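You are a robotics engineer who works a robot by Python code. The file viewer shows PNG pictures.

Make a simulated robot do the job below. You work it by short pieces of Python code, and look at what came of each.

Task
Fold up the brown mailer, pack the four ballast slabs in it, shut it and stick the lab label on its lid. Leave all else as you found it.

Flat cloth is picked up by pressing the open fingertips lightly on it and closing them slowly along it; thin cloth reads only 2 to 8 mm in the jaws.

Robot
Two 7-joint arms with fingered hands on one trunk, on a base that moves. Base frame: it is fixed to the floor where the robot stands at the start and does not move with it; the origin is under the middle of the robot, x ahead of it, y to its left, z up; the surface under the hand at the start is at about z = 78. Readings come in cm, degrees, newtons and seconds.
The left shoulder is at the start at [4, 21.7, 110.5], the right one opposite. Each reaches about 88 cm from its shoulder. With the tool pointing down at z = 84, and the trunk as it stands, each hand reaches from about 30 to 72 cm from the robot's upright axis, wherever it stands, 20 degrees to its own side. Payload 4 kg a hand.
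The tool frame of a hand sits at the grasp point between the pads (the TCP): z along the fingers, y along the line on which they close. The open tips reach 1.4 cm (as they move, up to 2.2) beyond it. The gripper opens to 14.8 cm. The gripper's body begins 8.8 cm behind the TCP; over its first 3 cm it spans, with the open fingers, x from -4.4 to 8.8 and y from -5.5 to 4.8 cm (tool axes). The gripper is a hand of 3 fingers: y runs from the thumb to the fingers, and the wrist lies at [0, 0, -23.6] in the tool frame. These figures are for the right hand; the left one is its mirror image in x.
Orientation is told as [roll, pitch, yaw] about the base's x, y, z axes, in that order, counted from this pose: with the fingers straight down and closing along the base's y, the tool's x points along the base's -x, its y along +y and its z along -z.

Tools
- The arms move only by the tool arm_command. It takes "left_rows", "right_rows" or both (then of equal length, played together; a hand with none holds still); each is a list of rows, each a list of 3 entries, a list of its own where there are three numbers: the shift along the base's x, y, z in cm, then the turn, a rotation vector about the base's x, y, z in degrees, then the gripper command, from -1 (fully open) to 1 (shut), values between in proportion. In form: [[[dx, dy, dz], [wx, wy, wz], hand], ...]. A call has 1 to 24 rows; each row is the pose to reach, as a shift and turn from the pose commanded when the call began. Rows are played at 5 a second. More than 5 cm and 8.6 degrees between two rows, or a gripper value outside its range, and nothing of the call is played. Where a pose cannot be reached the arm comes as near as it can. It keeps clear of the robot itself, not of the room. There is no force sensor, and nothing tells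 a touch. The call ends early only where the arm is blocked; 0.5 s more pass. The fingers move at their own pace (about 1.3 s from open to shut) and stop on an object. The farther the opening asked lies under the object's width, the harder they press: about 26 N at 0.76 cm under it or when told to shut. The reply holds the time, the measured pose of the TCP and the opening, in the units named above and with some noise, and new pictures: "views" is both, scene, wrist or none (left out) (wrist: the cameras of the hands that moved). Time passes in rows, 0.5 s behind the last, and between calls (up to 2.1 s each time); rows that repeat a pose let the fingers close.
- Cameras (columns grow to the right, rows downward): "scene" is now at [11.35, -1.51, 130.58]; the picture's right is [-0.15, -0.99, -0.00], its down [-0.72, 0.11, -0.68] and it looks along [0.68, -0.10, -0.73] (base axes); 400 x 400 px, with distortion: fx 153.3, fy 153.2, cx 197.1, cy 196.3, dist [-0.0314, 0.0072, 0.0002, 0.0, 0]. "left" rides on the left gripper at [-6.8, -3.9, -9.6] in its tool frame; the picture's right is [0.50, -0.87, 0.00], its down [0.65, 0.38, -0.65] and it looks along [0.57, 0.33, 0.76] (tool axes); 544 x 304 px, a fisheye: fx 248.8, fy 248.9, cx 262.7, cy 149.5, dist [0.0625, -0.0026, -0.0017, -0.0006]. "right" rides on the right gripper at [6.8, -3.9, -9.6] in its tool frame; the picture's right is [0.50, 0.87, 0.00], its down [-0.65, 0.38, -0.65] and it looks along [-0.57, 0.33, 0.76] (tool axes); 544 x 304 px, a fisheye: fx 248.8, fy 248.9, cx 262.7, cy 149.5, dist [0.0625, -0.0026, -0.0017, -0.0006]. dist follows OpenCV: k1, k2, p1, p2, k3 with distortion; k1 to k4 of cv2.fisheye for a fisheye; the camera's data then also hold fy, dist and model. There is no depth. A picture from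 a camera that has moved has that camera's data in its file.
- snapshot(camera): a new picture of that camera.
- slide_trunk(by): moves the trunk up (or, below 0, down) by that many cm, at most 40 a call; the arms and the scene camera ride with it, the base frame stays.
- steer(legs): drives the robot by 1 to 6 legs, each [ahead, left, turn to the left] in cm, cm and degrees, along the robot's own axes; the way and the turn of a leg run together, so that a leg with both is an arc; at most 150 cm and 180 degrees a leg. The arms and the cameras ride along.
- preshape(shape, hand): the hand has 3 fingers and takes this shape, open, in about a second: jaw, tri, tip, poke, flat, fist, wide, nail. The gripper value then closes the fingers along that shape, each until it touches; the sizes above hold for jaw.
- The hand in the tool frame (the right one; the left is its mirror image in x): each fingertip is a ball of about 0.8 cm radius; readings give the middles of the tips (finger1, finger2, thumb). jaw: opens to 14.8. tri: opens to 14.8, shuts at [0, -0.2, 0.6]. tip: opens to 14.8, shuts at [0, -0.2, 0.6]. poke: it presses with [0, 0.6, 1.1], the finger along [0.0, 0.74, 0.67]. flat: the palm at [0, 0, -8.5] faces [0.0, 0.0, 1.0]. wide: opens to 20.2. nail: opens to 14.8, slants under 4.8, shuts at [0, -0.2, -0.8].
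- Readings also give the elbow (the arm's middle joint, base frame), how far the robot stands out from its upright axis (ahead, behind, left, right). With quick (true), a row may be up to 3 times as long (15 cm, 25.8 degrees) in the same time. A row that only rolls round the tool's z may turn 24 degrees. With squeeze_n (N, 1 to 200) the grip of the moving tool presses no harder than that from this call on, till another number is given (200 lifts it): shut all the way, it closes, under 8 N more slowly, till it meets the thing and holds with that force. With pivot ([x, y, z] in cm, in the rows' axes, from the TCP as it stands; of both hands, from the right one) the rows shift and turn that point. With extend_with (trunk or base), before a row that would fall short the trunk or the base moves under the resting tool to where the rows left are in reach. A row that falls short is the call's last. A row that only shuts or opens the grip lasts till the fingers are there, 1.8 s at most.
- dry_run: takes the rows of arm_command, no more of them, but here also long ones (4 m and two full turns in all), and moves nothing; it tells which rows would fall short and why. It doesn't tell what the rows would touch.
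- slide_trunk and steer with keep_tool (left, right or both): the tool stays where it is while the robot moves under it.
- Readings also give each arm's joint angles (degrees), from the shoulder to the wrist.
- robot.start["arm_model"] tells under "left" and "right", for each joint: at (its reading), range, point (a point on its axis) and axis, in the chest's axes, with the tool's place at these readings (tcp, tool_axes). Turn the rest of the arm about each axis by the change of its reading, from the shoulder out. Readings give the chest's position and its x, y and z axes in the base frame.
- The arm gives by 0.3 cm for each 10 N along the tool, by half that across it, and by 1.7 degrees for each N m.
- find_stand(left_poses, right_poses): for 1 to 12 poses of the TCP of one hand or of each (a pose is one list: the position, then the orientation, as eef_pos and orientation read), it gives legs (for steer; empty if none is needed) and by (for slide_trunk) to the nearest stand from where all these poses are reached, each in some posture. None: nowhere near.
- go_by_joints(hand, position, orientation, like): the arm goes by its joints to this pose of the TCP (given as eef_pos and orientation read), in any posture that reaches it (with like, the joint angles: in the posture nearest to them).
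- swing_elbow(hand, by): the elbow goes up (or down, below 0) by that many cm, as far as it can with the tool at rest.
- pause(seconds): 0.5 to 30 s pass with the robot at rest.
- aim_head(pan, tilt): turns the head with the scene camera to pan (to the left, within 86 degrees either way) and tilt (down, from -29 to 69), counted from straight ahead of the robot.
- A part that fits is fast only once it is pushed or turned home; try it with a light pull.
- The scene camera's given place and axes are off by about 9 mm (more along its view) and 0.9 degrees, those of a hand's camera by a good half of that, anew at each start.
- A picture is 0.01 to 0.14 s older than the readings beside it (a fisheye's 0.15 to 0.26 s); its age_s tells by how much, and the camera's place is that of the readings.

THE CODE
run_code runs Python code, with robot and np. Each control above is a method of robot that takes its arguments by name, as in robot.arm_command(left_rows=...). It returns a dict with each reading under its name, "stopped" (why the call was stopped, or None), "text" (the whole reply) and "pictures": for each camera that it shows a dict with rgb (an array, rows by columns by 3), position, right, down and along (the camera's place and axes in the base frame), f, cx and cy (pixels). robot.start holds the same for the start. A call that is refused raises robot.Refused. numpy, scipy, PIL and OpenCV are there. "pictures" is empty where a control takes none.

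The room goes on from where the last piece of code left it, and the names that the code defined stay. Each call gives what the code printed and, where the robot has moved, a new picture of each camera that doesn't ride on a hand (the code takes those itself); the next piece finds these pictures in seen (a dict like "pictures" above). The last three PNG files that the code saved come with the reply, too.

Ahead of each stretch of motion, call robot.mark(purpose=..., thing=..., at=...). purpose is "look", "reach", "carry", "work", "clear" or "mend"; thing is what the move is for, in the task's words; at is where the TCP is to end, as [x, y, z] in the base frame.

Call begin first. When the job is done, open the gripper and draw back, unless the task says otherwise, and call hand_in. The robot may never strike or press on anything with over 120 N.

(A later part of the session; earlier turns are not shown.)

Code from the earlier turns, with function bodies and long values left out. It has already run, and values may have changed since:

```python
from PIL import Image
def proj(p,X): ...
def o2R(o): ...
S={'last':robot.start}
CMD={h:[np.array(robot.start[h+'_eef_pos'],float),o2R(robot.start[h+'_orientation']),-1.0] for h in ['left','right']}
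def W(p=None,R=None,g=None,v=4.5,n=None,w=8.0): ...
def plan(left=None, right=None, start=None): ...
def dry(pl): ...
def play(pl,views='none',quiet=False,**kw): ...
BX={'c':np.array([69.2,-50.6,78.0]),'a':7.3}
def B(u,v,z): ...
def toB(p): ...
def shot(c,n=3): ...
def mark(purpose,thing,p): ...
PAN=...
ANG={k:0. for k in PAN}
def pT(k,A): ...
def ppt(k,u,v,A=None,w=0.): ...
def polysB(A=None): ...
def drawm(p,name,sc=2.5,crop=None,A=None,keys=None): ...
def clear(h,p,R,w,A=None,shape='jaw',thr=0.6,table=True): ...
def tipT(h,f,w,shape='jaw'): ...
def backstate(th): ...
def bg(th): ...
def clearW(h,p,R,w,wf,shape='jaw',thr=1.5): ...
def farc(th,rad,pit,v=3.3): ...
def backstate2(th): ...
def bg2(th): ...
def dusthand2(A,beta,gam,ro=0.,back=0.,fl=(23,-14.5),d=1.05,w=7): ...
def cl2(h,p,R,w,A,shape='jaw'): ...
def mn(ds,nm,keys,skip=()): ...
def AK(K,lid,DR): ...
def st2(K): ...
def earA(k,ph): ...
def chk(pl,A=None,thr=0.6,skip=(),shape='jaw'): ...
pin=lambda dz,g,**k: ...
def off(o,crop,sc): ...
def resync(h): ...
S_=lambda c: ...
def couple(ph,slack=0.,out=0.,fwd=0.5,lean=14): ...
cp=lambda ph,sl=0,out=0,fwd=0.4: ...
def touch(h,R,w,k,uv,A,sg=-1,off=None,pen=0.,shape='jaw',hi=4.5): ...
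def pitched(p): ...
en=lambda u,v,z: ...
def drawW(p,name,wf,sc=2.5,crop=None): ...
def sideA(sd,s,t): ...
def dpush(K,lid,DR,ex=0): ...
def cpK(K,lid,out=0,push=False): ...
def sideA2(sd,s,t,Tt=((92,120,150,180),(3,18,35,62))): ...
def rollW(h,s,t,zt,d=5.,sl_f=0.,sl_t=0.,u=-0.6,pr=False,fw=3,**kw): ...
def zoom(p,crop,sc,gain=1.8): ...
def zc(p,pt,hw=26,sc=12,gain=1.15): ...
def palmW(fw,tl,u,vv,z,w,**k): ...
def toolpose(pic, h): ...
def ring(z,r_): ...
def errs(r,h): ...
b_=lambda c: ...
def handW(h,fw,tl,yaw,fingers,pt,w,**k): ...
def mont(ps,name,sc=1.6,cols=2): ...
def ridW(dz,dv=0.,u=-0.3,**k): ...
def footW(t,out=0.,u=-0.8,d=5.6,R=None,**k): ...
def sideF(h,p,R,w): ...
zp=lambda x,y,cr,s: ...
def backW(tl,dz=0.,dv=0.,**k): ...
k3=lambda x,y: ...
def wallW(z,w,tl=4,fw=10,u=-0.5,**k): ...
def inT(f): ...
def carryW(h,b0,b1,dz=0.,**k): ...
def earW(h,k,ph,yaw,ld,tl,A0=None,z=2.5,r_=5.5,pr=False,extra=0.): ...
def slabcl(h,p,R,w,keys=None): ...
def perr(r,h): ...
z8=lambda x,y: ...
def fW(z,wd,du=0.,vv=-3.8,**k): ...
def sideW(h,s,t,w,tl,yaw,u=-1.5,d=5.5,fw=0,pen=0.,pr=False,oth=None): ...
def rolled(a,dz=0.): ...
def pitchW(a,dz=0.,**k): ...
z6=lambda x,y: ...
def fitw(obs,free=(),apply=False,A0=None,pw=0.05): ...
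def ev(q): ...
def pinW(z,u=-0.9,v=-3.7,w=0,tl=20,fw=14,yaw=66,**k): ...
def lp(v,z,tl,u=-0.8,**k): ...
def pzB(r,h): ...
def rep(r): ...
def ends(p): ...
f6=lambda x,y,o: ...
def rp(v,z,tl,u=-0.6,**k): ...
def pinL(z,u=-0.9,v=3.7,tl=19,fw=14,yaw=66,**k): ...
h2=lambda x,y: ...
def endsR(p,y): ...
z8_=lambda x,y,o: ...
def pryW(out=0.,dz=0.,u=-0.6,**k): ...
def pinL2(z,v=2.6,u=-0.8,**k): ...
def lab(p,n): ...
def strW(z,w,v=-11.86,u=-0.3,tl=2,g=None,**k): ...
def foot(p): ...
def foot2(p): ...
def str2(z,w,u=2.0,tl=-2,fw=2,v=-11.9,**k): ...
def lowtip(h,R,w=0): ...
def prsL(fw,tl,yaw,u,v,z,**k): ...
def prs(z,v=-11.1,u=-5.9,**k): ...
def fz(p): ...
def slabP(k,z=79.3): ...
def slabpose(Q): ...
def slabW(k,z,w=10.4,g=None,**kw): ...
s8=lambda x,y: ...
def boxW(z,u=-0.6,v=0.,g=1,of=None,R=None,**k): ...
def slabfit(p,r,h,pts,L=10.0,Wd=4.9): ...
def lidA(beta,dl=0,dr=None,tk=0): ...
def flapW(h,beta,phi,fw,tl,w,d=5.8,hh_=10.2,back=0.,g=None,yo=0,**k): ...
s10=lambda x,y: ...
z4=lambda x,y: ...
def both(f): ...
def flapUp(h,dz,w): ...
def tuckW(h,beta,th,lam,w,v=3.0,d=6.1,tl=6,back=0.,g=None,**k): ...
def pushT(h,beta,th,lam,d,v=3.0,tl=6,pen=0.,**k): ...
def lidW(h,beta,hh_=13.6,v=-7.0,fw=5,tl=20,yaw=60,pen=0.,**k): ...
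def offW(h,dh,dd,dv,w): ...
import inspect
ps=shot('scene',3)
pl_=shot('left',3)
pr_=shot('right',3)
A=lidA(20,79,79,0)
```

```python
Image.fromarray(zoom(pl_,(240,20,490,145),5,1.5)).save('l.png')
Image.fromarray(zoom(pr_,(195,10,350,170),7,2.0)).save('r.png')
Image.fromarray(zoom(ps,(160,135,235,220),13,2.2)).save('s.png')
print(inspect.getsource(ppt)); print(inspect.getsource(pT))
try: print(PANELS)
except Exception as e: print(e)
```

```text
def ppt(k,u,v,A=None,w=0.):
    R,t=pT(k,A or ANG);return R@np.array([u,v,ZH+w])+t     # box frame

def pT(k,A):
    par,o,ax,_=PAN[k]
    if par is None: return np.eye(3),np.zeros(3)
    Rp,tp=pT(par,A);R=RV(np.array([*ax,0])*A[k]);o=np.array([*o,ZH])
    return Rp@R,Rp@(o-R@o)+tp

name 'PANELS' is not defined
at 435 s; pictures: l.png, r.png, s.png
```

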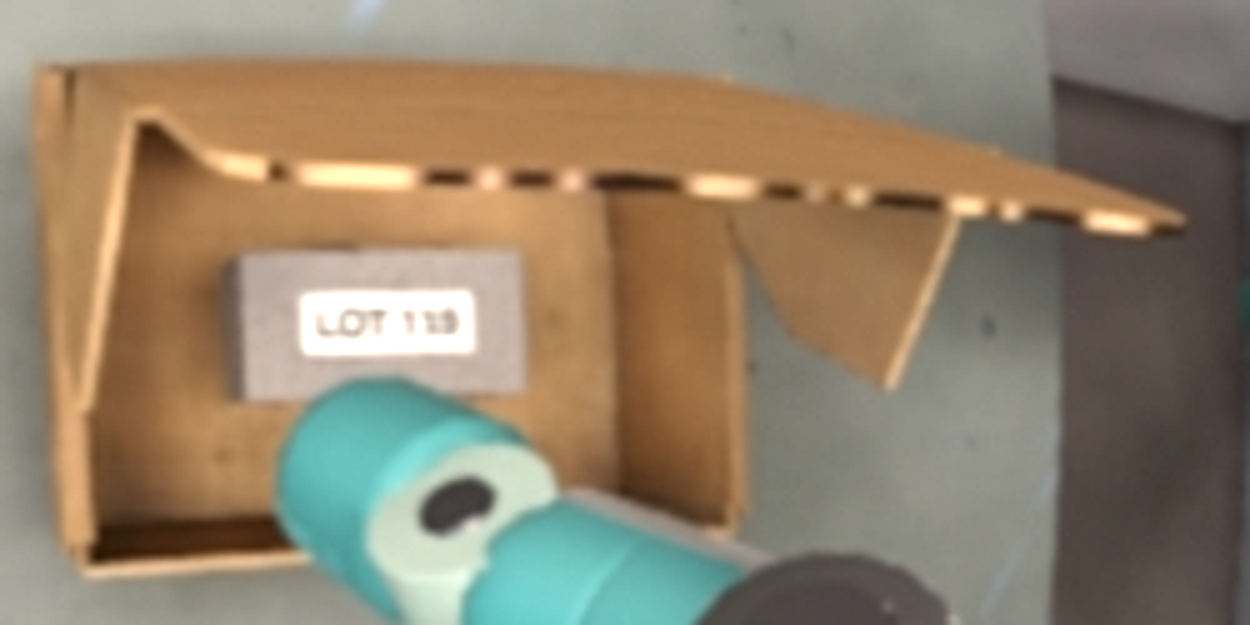

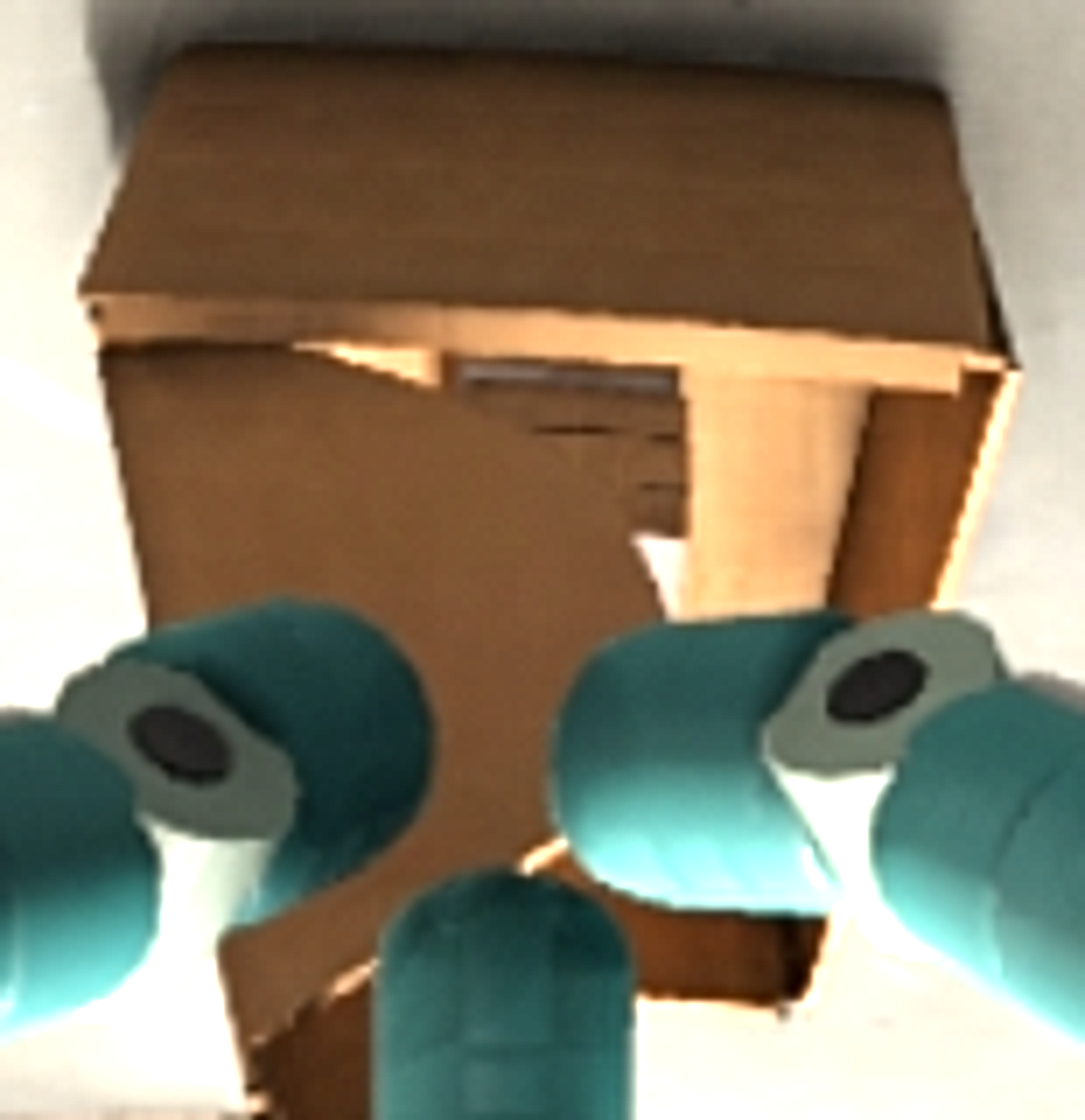

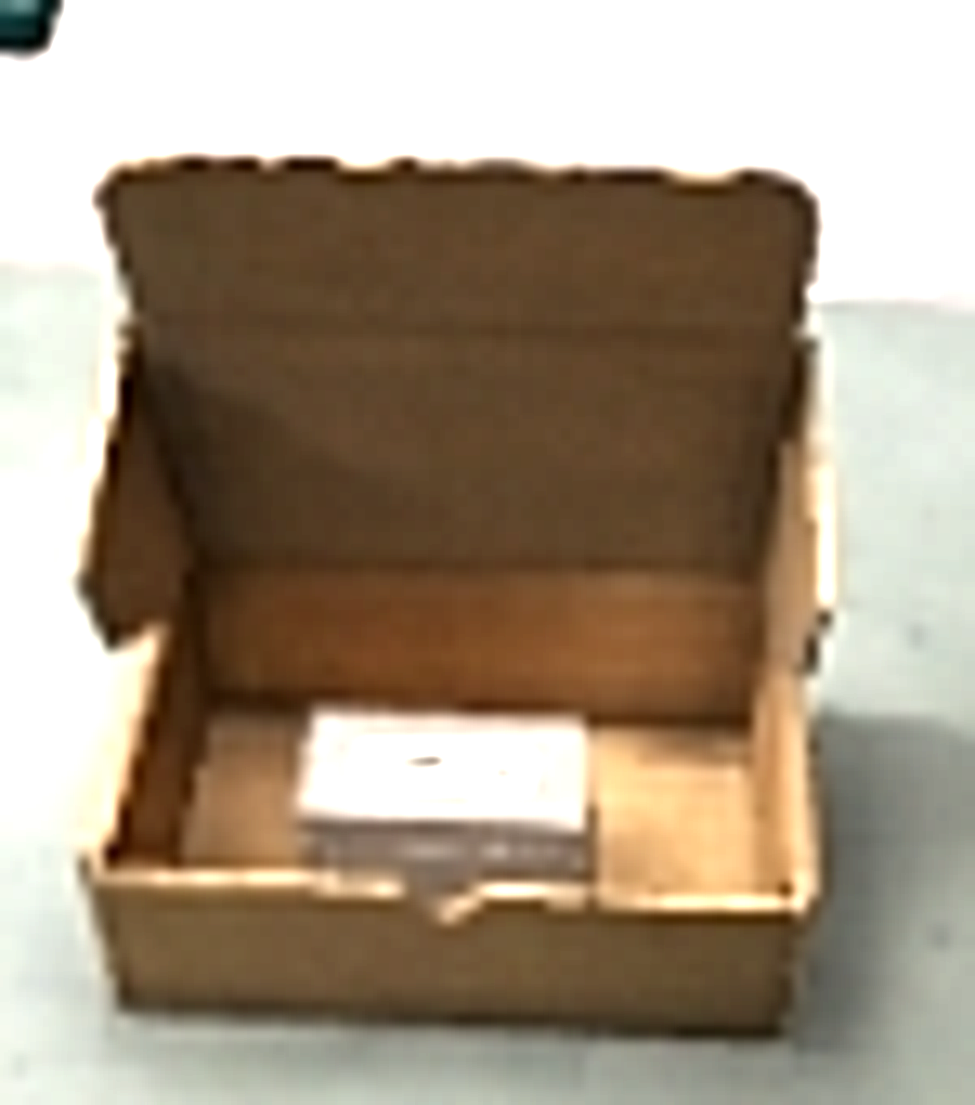

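```python
for k in ['F','K','lid','tuck','DL','DR','SR','TR','IR']: print(k,PAN[k])
L=lambda x,y:(240+x/5,20+y/5)
Rr=lambda x,y:(195+x/7,10+y/7)
S_=lambda x,y:(160+x/13,135+y/13)
```

```text
F ('base', (-7.7, 0), (0, 1), [(-7.7, -11.55), (-15.97, -11.55), (-15.97, -1.1), (-14.9, 0), (-15.97, 1.1), (-15.97, 11.55), (-7.7, 11.55)])
K ('base', (7.7, 0), (0, -1), [(7.7, -11.55), (16.1, -11.55), (16.1, 11.55), (7.7, 11.55)])
lid ('K', (16.1, 0), (0, -1), [(16.1, -10.8), (31.2, -10.8), (31.2, 10.8), (16.1, 10.8)])
tuck ('lid', (31.2, 0), (0, -1), [(31.2, -10.3), (37.5, -10.3), (38.9, -8.9), (38.9, 8.9), (37.5, 10.3), (31.2, 10.3)])
DL ('lid', (0, 10.7), (1, 0), [(16.3, 10.8), (16.6, 12.2), (17.3, 13.6), (19.5, 15.9), (22.9, 18.2), (28.0, 18.2), (30.6, 10.8)])
DR ('lid', (0, -10.7), (-1, 0), [(16.3, -10.8), (16.6, -12.2), (17.3, -13.6), (19.5, -15.9), (22.9, -18.2), (28.0, -18.2), (30.6, -10.8)])
SR ('base', (0, -11.75), (-1, 0), [(-7.8, -11.75), (-7.8, -20.1), (7.8, -20.1), (7.8, -11.75)])
TR ('SR', (0, -20.1), (-1, 0), [(-7.2, -20.1), (-7.2, -20.7), (7.2, -20.7), (7.2, -20.1)])
IR ('TR', (0, -20.7), (-1, 0), [(-7.2, -20.7), (-7.13, -28.9), (7.13, -28.9), (7.2, -20.7)])
at 435 s; pictures: none, as the robot has not moved
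```

```python
oL=[('DL',28,18.2,0,L(88,408)),('DL',30.6,10.8,0,L(136,120)),('DR',28,-18.2,0,L(890,388)),('DR',22.9,-18.2,0,L(790,332)),('F',-15.97,11.55,0,L(85,572)),('tuck',38.9,-8.9,0,L(1150,228)),('tuck',38.9,8.9,0,L(265,172)),('K',16.1,-11.55,0,L(728,79)),('K',16.1,11.55,0,L(55,70))]
oR=[('DR',22.9,-18.2,0,Rr(632,535)),('F',-15.97,-11.55,0,Rr(1018,372)),('F',-15.97,11.55,0,Rr(790,1012)),('SR',7.8,-20.1,-.12,Rr(82,296)),('SR',-7.8,-20.1,-.12,Rr(1000,355)),('SR',7.8,-11.75,-.12,Rr(185,45)),('SR',-7.8,-11.75,-.12,Rr(942,88))]
oS=[('DL',28,18.2,0,S_(85,578)),('DL',22.9,18.2,0,S_(110,645)),('DR',28,-18.2,0,S_(825,612)),('DR',22.9,-18.2,0,S_(812,672)),('F',-15.97,11.55,0,S_(92,873)),('F',-15.97,-11.55,0,S_(805,908)),('F',-7.7,11.55,-.12,S_(120,1008)),('F',-7.7,-11.55,-.12,S_(785,1035)),('tuck',38.9,8.9,0,S_(135,160)),('tuck',38.9,-8.9,0,S_(785,175))]
A1=fitw([(pl_,oL),(pr_,oR),(ps,oS)],['lid','DL','DR','F','tuck'],False,lidA(23,80,80,0))
print(A1['lid']-90+A1['K'])
```

```text
pose [ 67.01 -58.42] -5.77 {'lid': 22.0, 'DL': 82.9, 'DR': 84.5, 'F': 86.9, 'tuck': -0.2} dz [-0.65  0.26 -0.09] res [ 0.2  0.3 -0.8 -0.6 -1.4  0.2 -0.2  0.5 -0.5 -0.9  5.1  0.1 11.2  0.4 -2.5 -0.5 -0.6 -1.6 -2.5 -4.4 -0.1  0.1  2.9 -0.   0.2 -0.1  0.6 -0.2 -0.2
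  0.3  2.3  0.6 -0.6 -0.5 -0.   0.1  0.1 -0.8 -0.5  0.3 -0.2  0.2  0.1  0.   0.5  1.  -0.5  1.4 -0.5 -1.5 -0.2 -1.2]
20.51482589899473
at 435 s; pictures: none, as the robot has not moved
```

```python
oL2=[o for o in oL if o[0]!='tuck']
A1=fitw([(pl_,oL2),(pr_,oR),(ps,oS)],['lid','DL','DR','F'],False,lidA(23,80,80,0))
print(A1['lid']-90+A1['K'])
for tl in (6,20,35):
  for seq in ([(22,0,25),(28,30,40),(28,60,53),(28,80,65),(28,95,78)],):
    wps=[tuckW('left',22,0,25,4.0,back=4,tl=tl)]+[tuckW('left',b,th,lam,0.3,tl=tl) for b,th,lam in seq]
    print('tl',tl); d=dry(plan(left=wps))
print(S['last']['text'][:1500])
```

```text
pose [ 67.   -58.46] -5.71 {'lid': 22.6, 'DL': 82.3, 'DR': 87.4, 'F': 87.1} dz [ 0.05  0.3  -0.  ] res [ 0.2  1.1  0.2 -0.6 -0.7  0.9  0.2  0.7  0.1 -0.4 -0.3 -1.5 -0.2 -2.8 -2.  -2.7 -0.3  0.   2.9  0.   0.  -0.   0.7 -0.3 -0.3  0.2  2.4  0.5 -0.7
 -0.3 -0.1  0.2 -0.7 -0.6 -1.3  0.4 -0.1  0.1  0.2 -0.2  0.5  0.9 -0.4  1.3 -0.5 -1.1 -0.  -0.8]
21.121711017659706
tl 6
12 rows; left hand would fall short: row 9, 10, 11, 12 (row 9: joint 5 at its end (1 is at the shoulder); short by 0.7 cm and 4.0 degrees; another posture of the arm reaches the last pose; with extend_with the robot looks for a place from which the rows are in reach)
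left fingertips at the last pose, as now bent (base frame): [[64.4, -52.5, 98.4], [62.9, -55.0, 94.0], [63.3, -57.7, 98.5]]
tl 20
12 rows; left hand would fall short: row 9, 10, 11, 12 (row 9: joint 5 at its end (1 is at the shoulder); short by 0.8 cm and 4.0 degrees; another posture of the arm reaches the last pose; with extend_with the robot looks for a place from which the rows are in reach)
left fingertips at the last pose, as now bent (base frame): [[65.0, -52.7, 98.3], [62.9, -55.0, 94.0], [62.7, -57.5, 98.6]]
tl 35
13 rows; every row is in reach
left fingertips at the last pose, as now bent (base frame): [[65.6, -53.1, 98.1], [62.9, -55.0, 94.0], [62.1, -57.1, 98.7]]
time_s: 434.6
left_eef_pos: [62.84, -44.96, 112.87]
left_orientation: [-21.0, -22.6, 26.3]
left_grip_width: 4.5
left_shape: jaw
left_fingertips: [[-2.73, 1.53, 0.6], [2.58, 1.49, 0.67], [-0.06, -3.14, 0.63]]
left_joint angles: [124.6, 27.6, -104.1, 99.1, -104.4, 79.0, -23.8]
left_elbow: [35.06, -17.76, 132.78]
right_eef_pos: [64.35, -78.51, 103.03]
right_orientation: [5.6, -19.9, 53.9]
right_grip_width: 1.98
right_shape: jaw
right_fingertips: [[1.24, 0.74, 0.39], [-1.13, 0.6, 0.36], [-0.03, -1.56, 0.5]]
right_joint angles: [111.0, 52.4, -101.8, 90.0, -95.0, 91.2, 49.9]
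right_elbow: [38.46, -102.66, 122.25]
left joints allow a turn about the tool's z of: [150.0, -230.0]
right joints allow a turn about the tool's z of: [120.0, -220.0]
trunk travel left (down, up): [-31.5, 19.1]
robot x, y, heading: [6.82, -57.05, 5.5]
stands out: [60.8, 27.6, 42.9, 56.1]
chest position: [7.19, -56.89, 114.02]
chest axes: [[0.9952, 0.0975, -0.0046], [-0.0974, 0.9952, 0.0008], [0.0047, -0.0004, 1.0]]
head pan, tilt: [-8.4, 46.7]
at 435 s; pictures: scene
```

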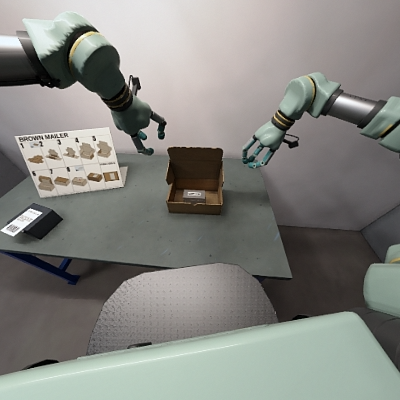

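```python
BX['c']=np.array([67.1,-58.46,78.]);BX['a']=-5.9;ANG['F']=86.
for b in (20,21,22,23,24):
    A=lidA(b,83,85,0);X=np.array([B(*ppt('tuck',38.9,v,A)) for v in np.linspace(-8.9,8.9,200)]);uv=proj(pl_,X)+.5
    print(b,[round(float(np.interp(L(x,y)[0],uv[::-1,0],uv[::-1,1])-L(x,y)[1]),1) for x,y in ((400,178),(720,186),(970,205))])
FO=[(23,0,23),(27,30,48),(28,60,66),(27,82,78),(26,100,86)]
for tl in (30,35,42):
    wps=[tuckW('left',23,0,23,3.5,back=4,tl=tl)]+[tuckW('left',b,th,lam,0.3,tl=tl) for b,th,lam in FO]
    print('tl',tl); d=dry(plan(left=wps))
for b,th,lam in FO:
    x=tuckW('left',b,th,lam,0.3,tl=35);print((b,th,lam),np.round(x['p'],1),clear('left',x['p'],x['R'],0.6,lidA(b,85,85,th),thr=2.5))
pl=plan(left=[tuckW('left',23,0,23,3.5,back=4,tl=35),tuckW('left',23,0,23,3.5,tl=35,v=3)]);chk(pl,lidA(23,83,85,0),thr=1.2)
```

```text
20 [-6.6, -5.6, -4.8]
21 [-1.0, -0.5, -0.2]
22 [4.4, 4.5, 4.4]
23 [9.7, 9.5, 8.9]
24 [15.0, 14.4, 13.3]
tl 30
15 rows; every row is in reach
left fingertips at the last pose, as now bent (base frame): [[65.5, -52.9, 98.4], [63.6, -55.0, 93.9], [62.3, -57.2, 98.5]]
tl 35
15 rows; every row is in reach
left fingertips at the last pose, as now bent (base frame): [[65.7, -53.1, 98.4], [63.6, -55.0, 93.9], [62.2, -57.1, 98.5]]
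tl 42
16 rows; every row is in reach
left fingertips at the last pose, as now bent (base frame): [[65.9, -53.3, 98.3], [63.6, -55.0, 93.9], [61.9, -56.8, 98.5]]
(23, 0, 23) [ 67.1 -55.1 106.8] {'tuck:thtip': -0.1, 'tuck:f1tip': -0.1, 'tuck:f2tip': -0.0, 'tuck:f1L1': 0.3, 'tuck:thL1': 0.3, 'tuck:f2L1': 0.8, 'tuck:f1L2': 0.9}
(27, 30, 48) [ 63.2 -54.7 104. ] {'tuck:f1tip': -0.2, 'tuck:f2tip': -0.0, 'tuck:thtip': -0.0, 'tuck:f1L1': 0.2, 'tuck:thL1': 0.5, 'tuck:f2L1': 0.7, 'tuck:f1L2': 1.0}
(28, 60, 66) [ 61.9 -54.6 100.7] {'tuck:f1tip': -0.4, 'tuck:f2tip': -0.1, 'tuck:thtip': 0.0, 'tuck:f1L1': 0.1, 'tuck:f2L1': 0.4, 'tuck:thL1': 0.8, 'tuck:f1L2': 1.0}
(27, 82, 78) [ 62.3 -54.6  98.5] {'tuck:f1tip': -0.5, 'tuck:f2tip': -0.2, 'tuck:f1L1': -0.0, 'tuck:thtip': 0.1, 'tuck:f2L1': 0.2, 'tuck:f1L2': 0.9, 'tuck:thL1': 1.0}
(26, 100, 86) [ 63.4 -54.7  97. ] {'tuck:f1tip': -0.6, 'tuck:f2tip': -0.2, 'tuck:f1L1': -0.2, 'tuck:f2L1': -0.1, 'tuck:thtip': 0.1, 'tuck:f1L2': 0.8, 'tuck:thL1': 1.1}
4  left [ 0.   3.3 28.9] {'tuck:thtip': 1.0, 'tuck:f2tip': 1.0, 'tuck:f1tip': 1.0}
at 435 s; pictures: scene
```

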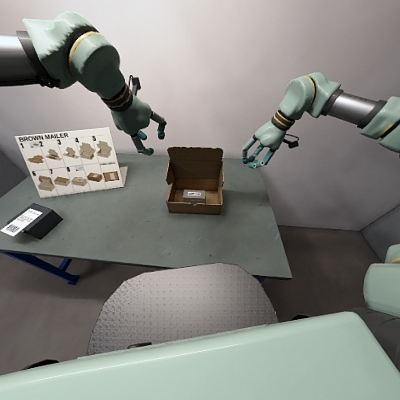

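```python
TL_=30
x=tuckW('left',21.4,0,22,3.2,tl=TL_,d=6.0)
mark('reach','tuck flap of the mailer lid',x['p'])
pl=plan(left=[tuckW('left',21.4,0,22,3.5,back=4.2,tl=TL_,d=6.0),tuckW('left',21.4,0,22,3.2,tl=TL_,d=6.0,n=2),W(g=1,n=1),W(n=1)])
chk(pl,lidA(21.2,83,85,0),thr=0.7)
r=play(pl,squeeze_n=11)
p=shot('left',2);drawm(p,'l.png',2.5,None,lidA(21.2,83,85,0),keys=['lid','tuck','DL','DR','F','TL','TR'])
```

```text
6  left [ 0.6  3.3 29. ] {'tuck:f2tip': -0.6, 'tuck:thtip': 0.0, 'tuck:f1tip': 0.0, 'tuck:f2L1': 0.2, 'tuck:thL1': 0.4, 'tuck:f1L1': 0.4}
7  left [ 0.6  3.3 29. ] {'tuck:f2tip': -0.6, 'tuck:thtip': 0.0, 'tuck:f1tip': 0.0, 'tuck:f2L1': 0.2, 'tuck:thL1': 0.4, 'tuck:f1L1': 0.4}
t 438.6 stopped None
  left [ 67.97 -55.21 107.22] [-36.5, -5.3, 19.8] w 0.03 err [-0.05  0.03  0.17] 0.3 ('J', [104.8, 19.1, -92.5, 77.0, -88.8, 69.2, -40.1], 'elb', [41.87, -22.58, 123.22])
  right [ 64.34 -78.52 103.01] [5.6, -19.9, 53.9] w 1.94 err [ 0.08 -0.2   0.01] 0.2 ('J', [111.0, 52.4, -101.8, 90.2, -95.0, 91.2, 50.1], 'elb', [38.26, -102.64, 122.8])
at 439 s; pictures: scene, l.png
```

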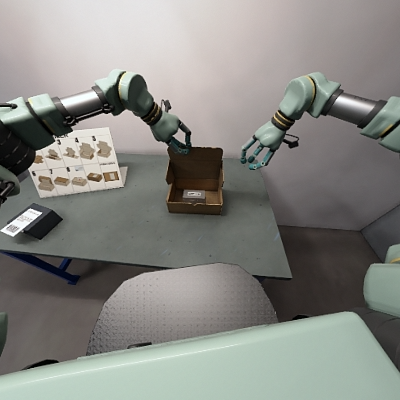

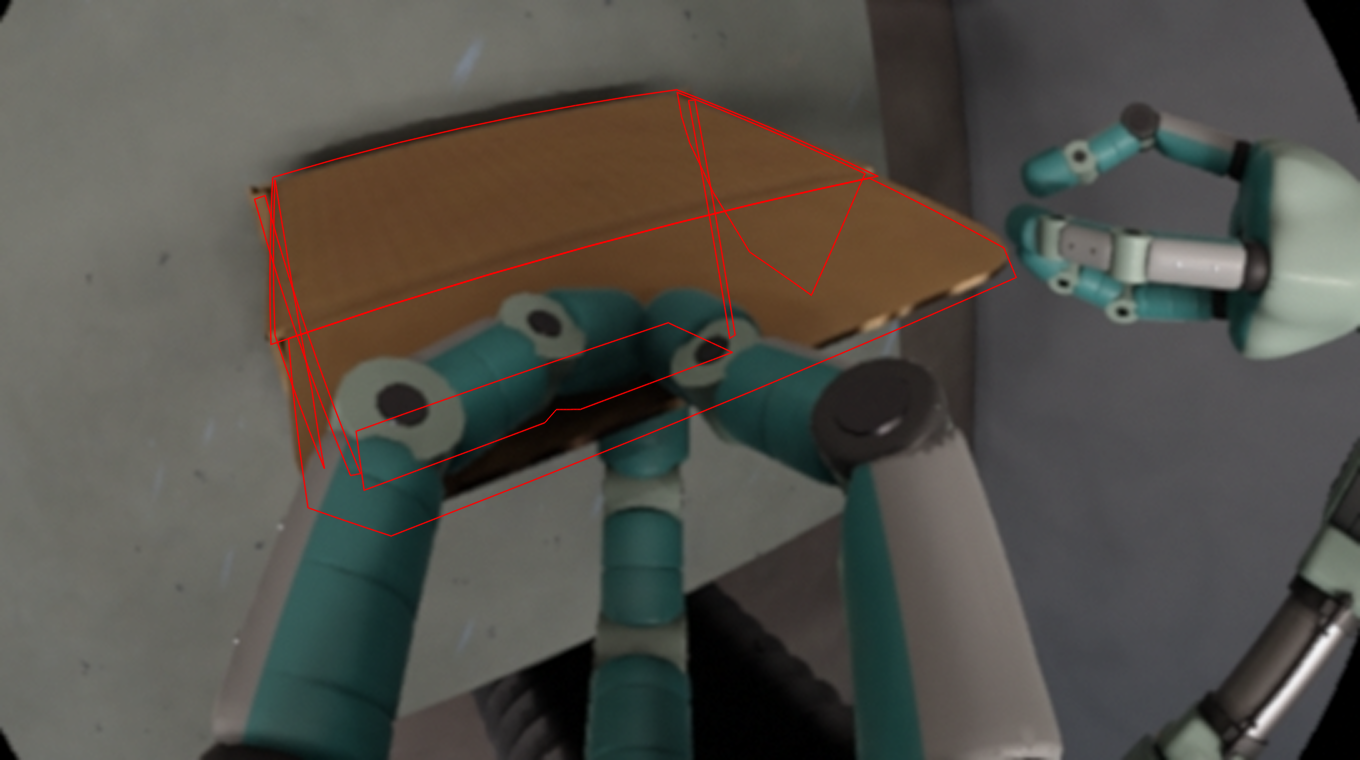

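```python
def tk(b,th,lam,**k): return tuckW('left',b,th,lam,0.3,tl=TL_,d=6.0,g=1,**k)
x=tk(28,60,66);mark('work','tuck flap of the mailer lid',x['p'])
pl=plan(left=[tk(23.5,8,29),tk(25,16,36.5),tk(26.5,25,44),tk(27.5,36,51.5),tk(28,48,59),tk(28,60,66),W(n=1)])
r=play(pl)
p=shot('left',2);drawm(p,'l.png',2.5,None,lidA(28,85,85,60),keys=['lid','tuck','DL','DR','F','TL','TR'])
q=shot('right',2);drawm(q,'r.png',2.5,None,lidA(28,85,85,60),keys=['lid','tuck','DL','DR','F','TL','TR'])
s=shot('scene',2);drawm(s,'s.png',6,(130,110,290,250),lidA(28,85,85,60),keys=['lid','tuck','DL','DR','F','TL','TR'])
```

```text
t 441.8 stopped None
  left [ 61.95 -54.6  101.04] [-61.7, -44.1, 31.2] w 0.08 err [0.02 0.01 0.37] 0.8 ('J', [120.4, 17.0, -142.6, 124.0, -1.8, -55.3, -72.4], 'elb', [39.53, -23.0, 130.45])
  right [ 64.3  -78.56 103.01] [5.6, -20.0, 53.8] w 1.94 err [ 0.04 -0.24  0.01] 0.3 ('J', [110.7, 52.4, -101.8, 90.2, -95.1, 90.9, 50.2], 'elb', [38.6, -102.86, 122.44])
at 442 s; pictures: scene, l.png, r.png, s.png
```

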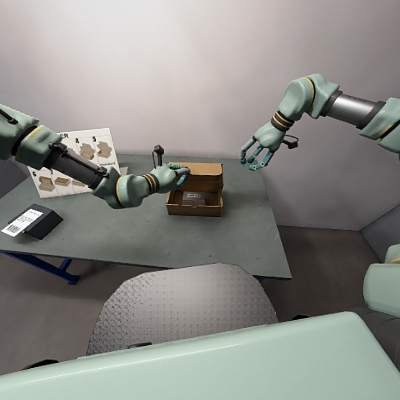

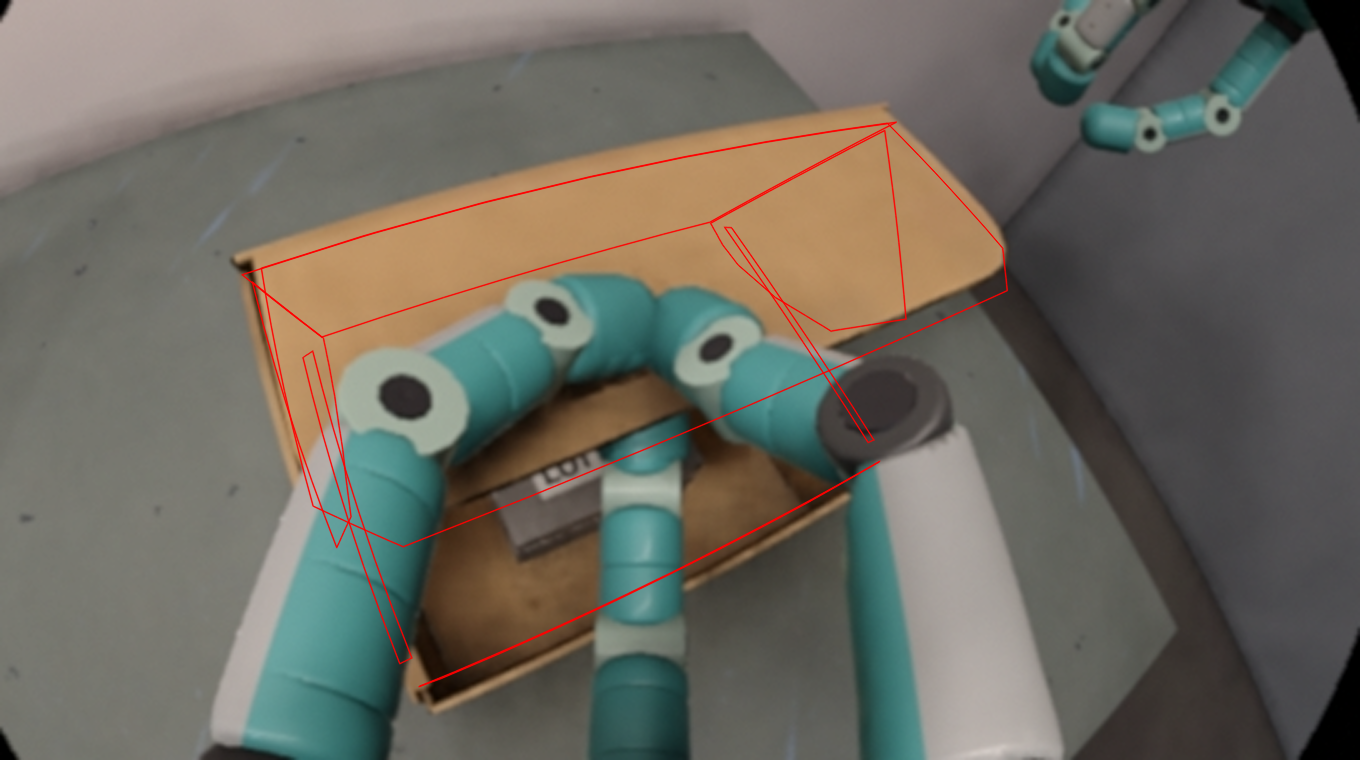

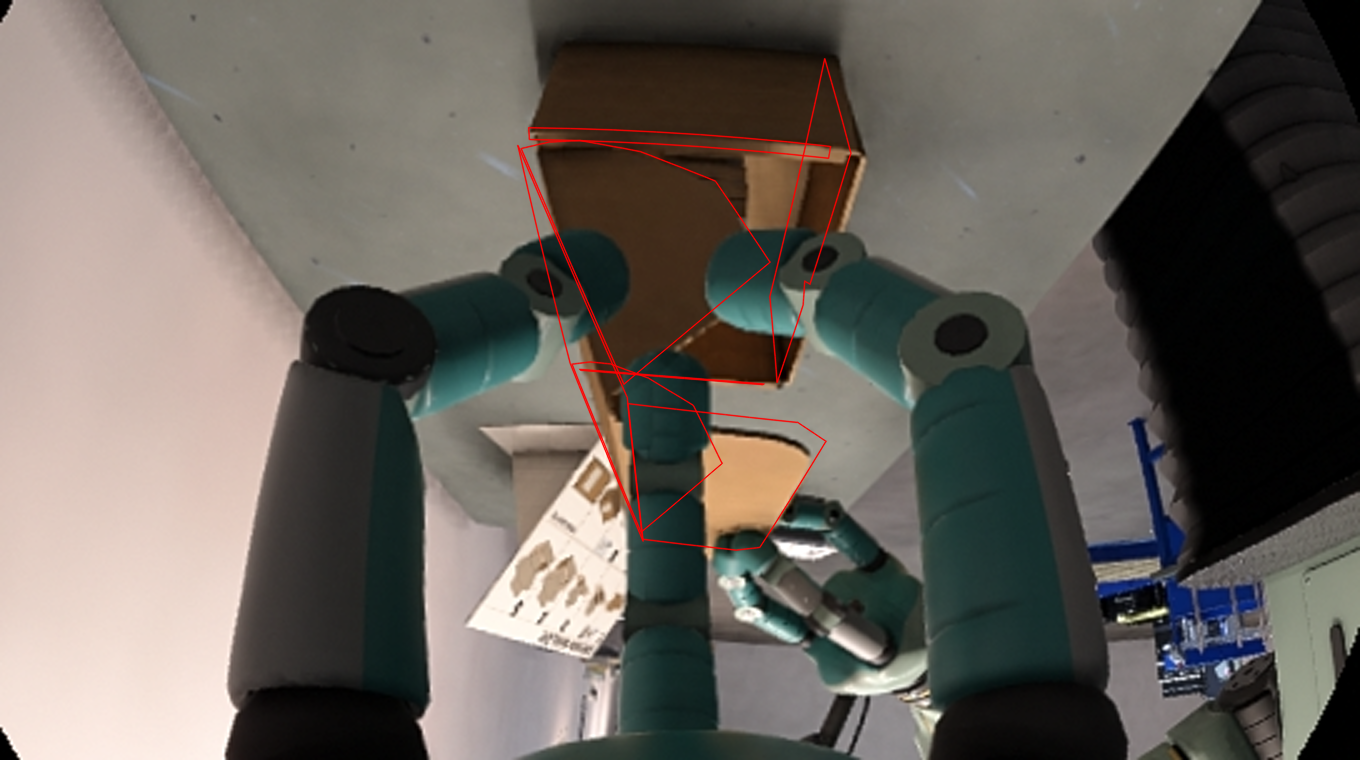

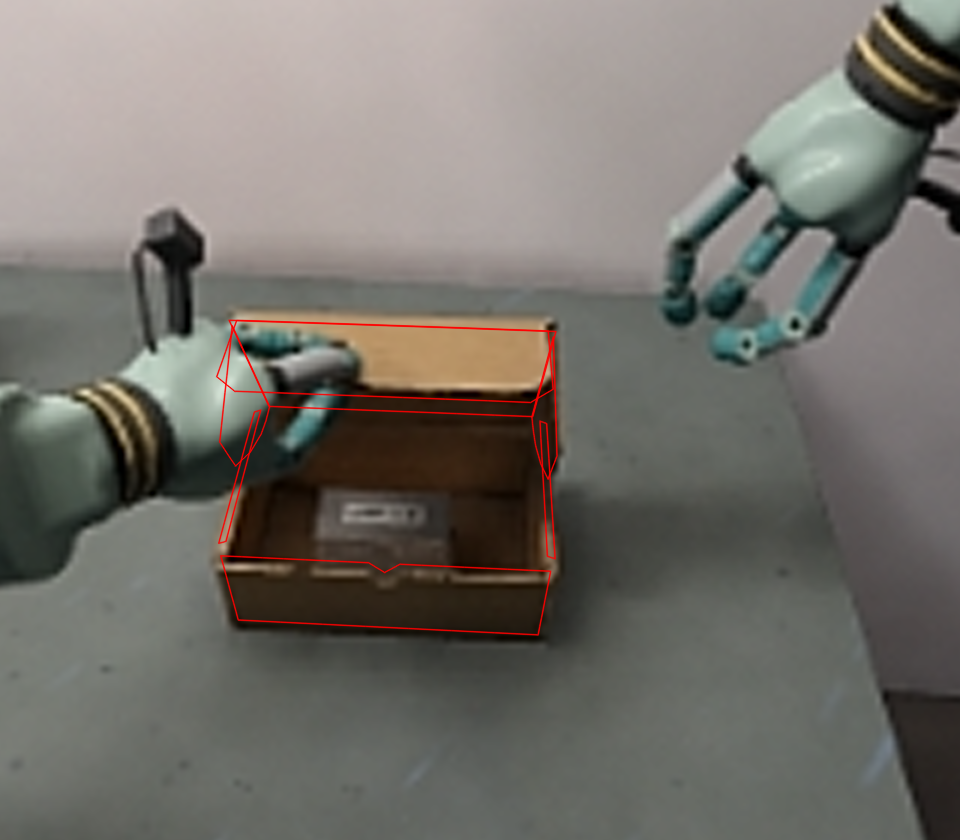

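```python
Image.fromarray(zoom(q,(195,10,360,200),6,2.0)).save('r.png')
Image.fromarray(zoom(s,(160,150,235,225),13,2.2)).save('s.png')
Image.fromarray(zoom(p,(80,30,420,300),4,1.3)).save('l.png')
print(S['last']['text'][:700])
```

```text
time_s: 441.8
left_eef_pos: [61.95, -54.6, 101.04]
left_orientation: [-61.7, -44.1, 31.2]
left_grip_width: 0.08
left_shape: jaw
left_fingertips: [[-0.75, -0.11, 0.45], [0.77, 0.54, 0.64], [0.04, -0.77, 0.62]]
left_joint angles: [120.4, 17.0, -142.6, 124.0, -1.8, -55.3, -72.4]
left_elbow: [39.53, -23.0, 130.45]
right_eef_pos: [64.3, -78.56, 103.01]
right_orientation: [5.6, -20.0, 53.8]
right_grip_width: 1.94
right_shape: jaw
right_fingertips: [[1.55, 0.91, 0.65], [-1.51, 0.89, 0.6], [-0.03, -1.8, 0.56]]
right_joint angles: [110.7, 52.4, -101.8, 90.2, -95.1, 90.9, 50.2]
right_elbow: [38.6, -102.86, 122.44]
left joints allow a turn about the tool's z of: [100.0, -360.0]
trunk travel left (down,
at 442 s; pictures: r.png, s.png, l.png
```

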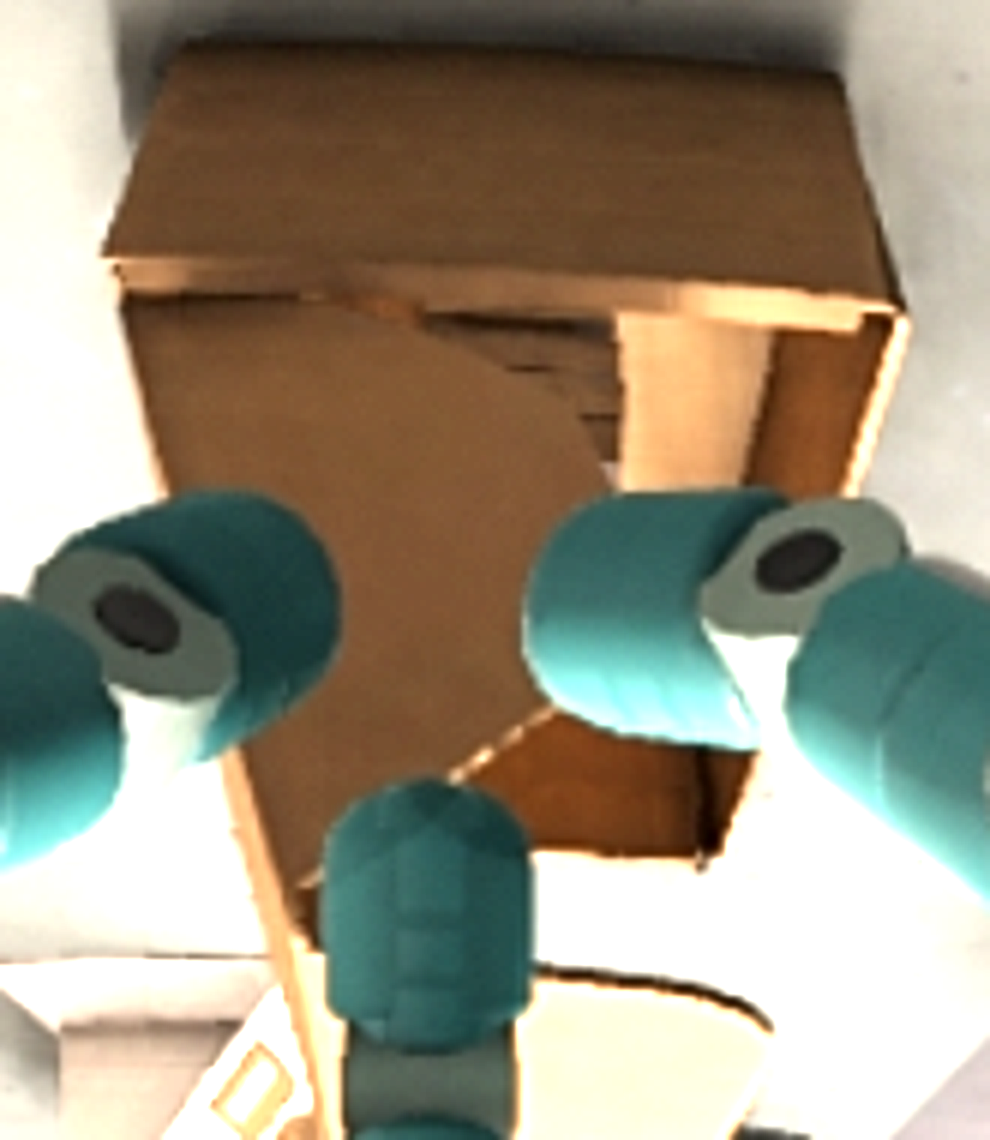

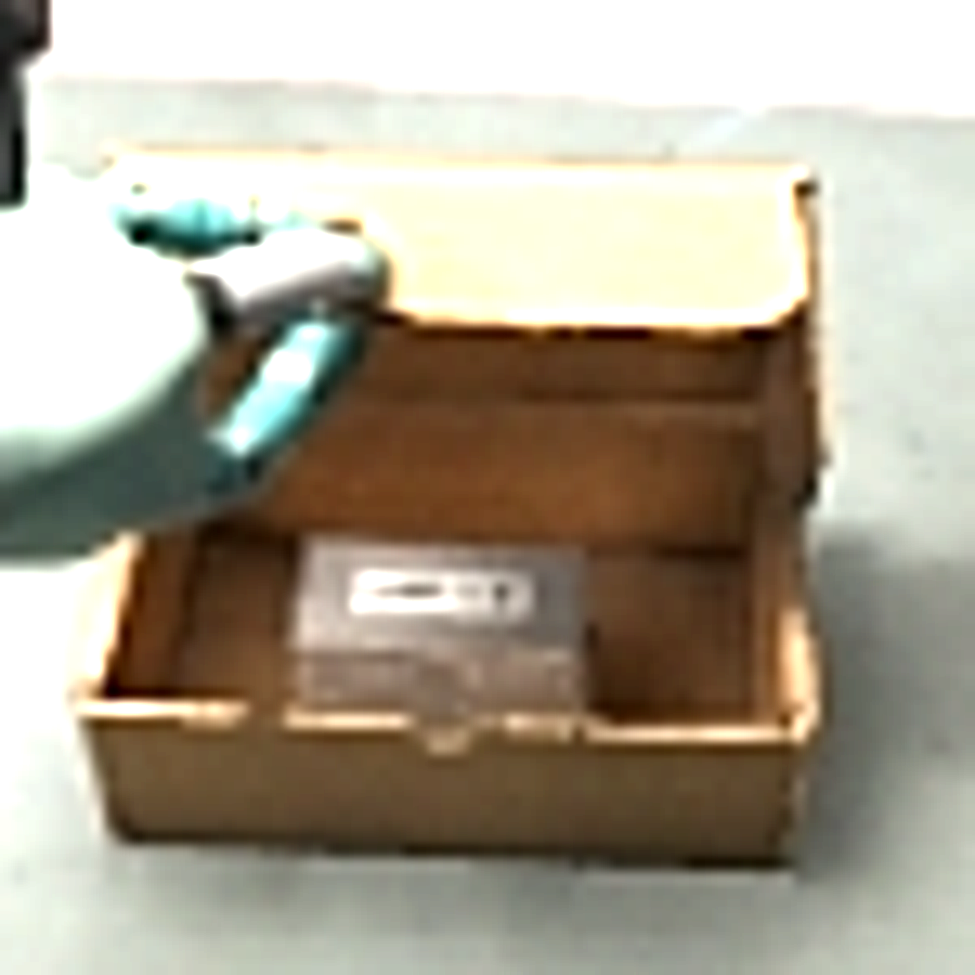

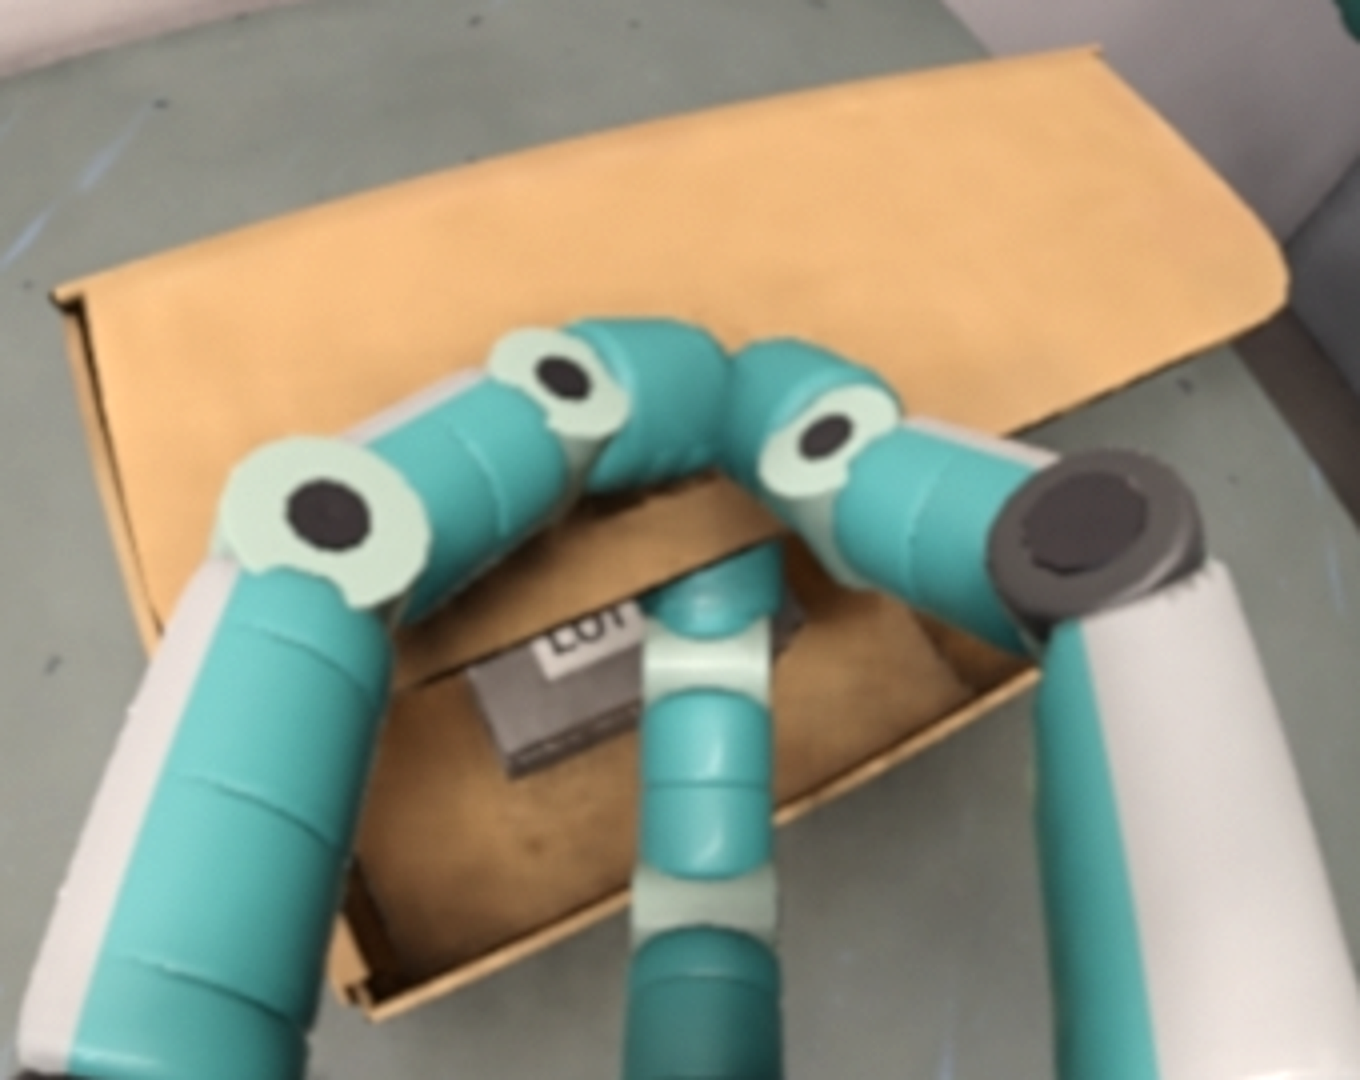

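```python
L=lambda x,y:(80+x/4,30+y/4)
Rr=lambda x,y:(195+x/6,10+y/6)
S_=lambda x,y:(160+x/13,150+y/13)
oL=[('lid',31.2,10.8,0,L(55,295)),('lid',31.2,-10.8,0,L(1100,50)),('F',-15.97,11.55,0,L(372,1014))]
oR=[('DR',22.9,-18.2,0,Rr(577,412)),('F',-15.97,-11.55,0,Rr(906,316)),('F',-15.97,11.55,0,Rr(705,865)),('SR',7.8,-20.1,-.12,Rr(105,255)),('SR',-7.8,-20.1,-.12,Rr(893,303)),('SR',7.8,-11.75,-.12,Rr(185,42)),('SR',-7.8,-11.75,-.12,Rr(838,75))]
oS=[('F',-15.97,11.55,0,S_(78,708)),('F',-15.97,-11.55,0,S_(805,738)),('F',-7.7,11.55,-.12,S_(110,838)),('F',-7.7,-11.55,-.12,S_(790,868)),('lid',31.2,10.8,0,S_(105,152)),('lid',31.2,-10.8,0,S_(812,172)),('tuck',38.9,-8.9,0,S_(765,332))]
A1=fitw([(p,oL),(q,oR),(s,oS)],['lid','DR','F','tuck'],False,lidA(26,85,85,58))
print(A1['lid']-90+A1['K'])
```

```text
pose [ 66.23 -58.31] -5.21 {'lid': 24.1, 'DR': 83.6, 'F': 86.6, 'tuck': 68.2} dz [-0.29  0.19  0.09] res [-0.3 -0.   0.9  0.2 -0.6 -0.  -1.2  0.  -0.1  0.   3.1 -0.  -0.3 -0.2 -0.2 -0.6 -0.1 -0.2  1.6  0.2  0.4 -0.3  0.  -0.5  0.9  0.8 -0.9  0.5 -0.2
 -0.2  0.1 -0.3 -0.3 -0.1]
22.6003113165512
at 442 s; pictures: none, as the robot has not moved
```

```python
BX['c']=np.array([66.27,-58.33,78.]);BX['a']=-5.35;ANG['F']=86.3
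r=S['last'];Rm=o2R(r['left_orientation']);pm=np.array(r['left_eef_pos']);tp=np.array(r['left_fingertips'])
tb=np.array([toB(pm+Rm@t) for t in tp]);print(np.round(tb,2))
pc=(tb[1]+(tb[0]+tb[2])/2)/2;print('pinch',pc, 'nominal', toB(CMD['left'][0]+CMD['left'][1]@((tipT('left','f2',.3)+(tipT('left','f1',.3)+tipT('left','th',.3))/2)/2)))
for b in (22,23,24,25):
    c=ppt('lid',31.2,0,lidA(b));dv=pc-c;print(b,'d',round(np.hypot(dv[0],dv[2]),2),'theta',round(np.degrees(np.arctan2(-dv[0],dv[2]))-b,1))
A=lidA(23,84,84,64)
drawm(p,'l.png',2.5,None,A,keys=['lid','tuck','DL','DR','F','TL','TR']);drawm(q,'r.png',2.5,None,A,keys=['lid','tuck','DL','DR','F','TL','TR'])
```

```text
[[-3.88  3.32 23.48]
 [-4.47  3.06 21.94]
 [-4.34  2.4  23.29]]
pinch [-4.29  2.96 22.66] nominal [-4.3   3.   22.24]
22 d 6.56 theta 68.3
23 d 6.31 theta 66.4
24 d 6.08 theta 64.4
25 d 5.84 theta 62.2
at 442 s; pictures: l.png, r.png
```

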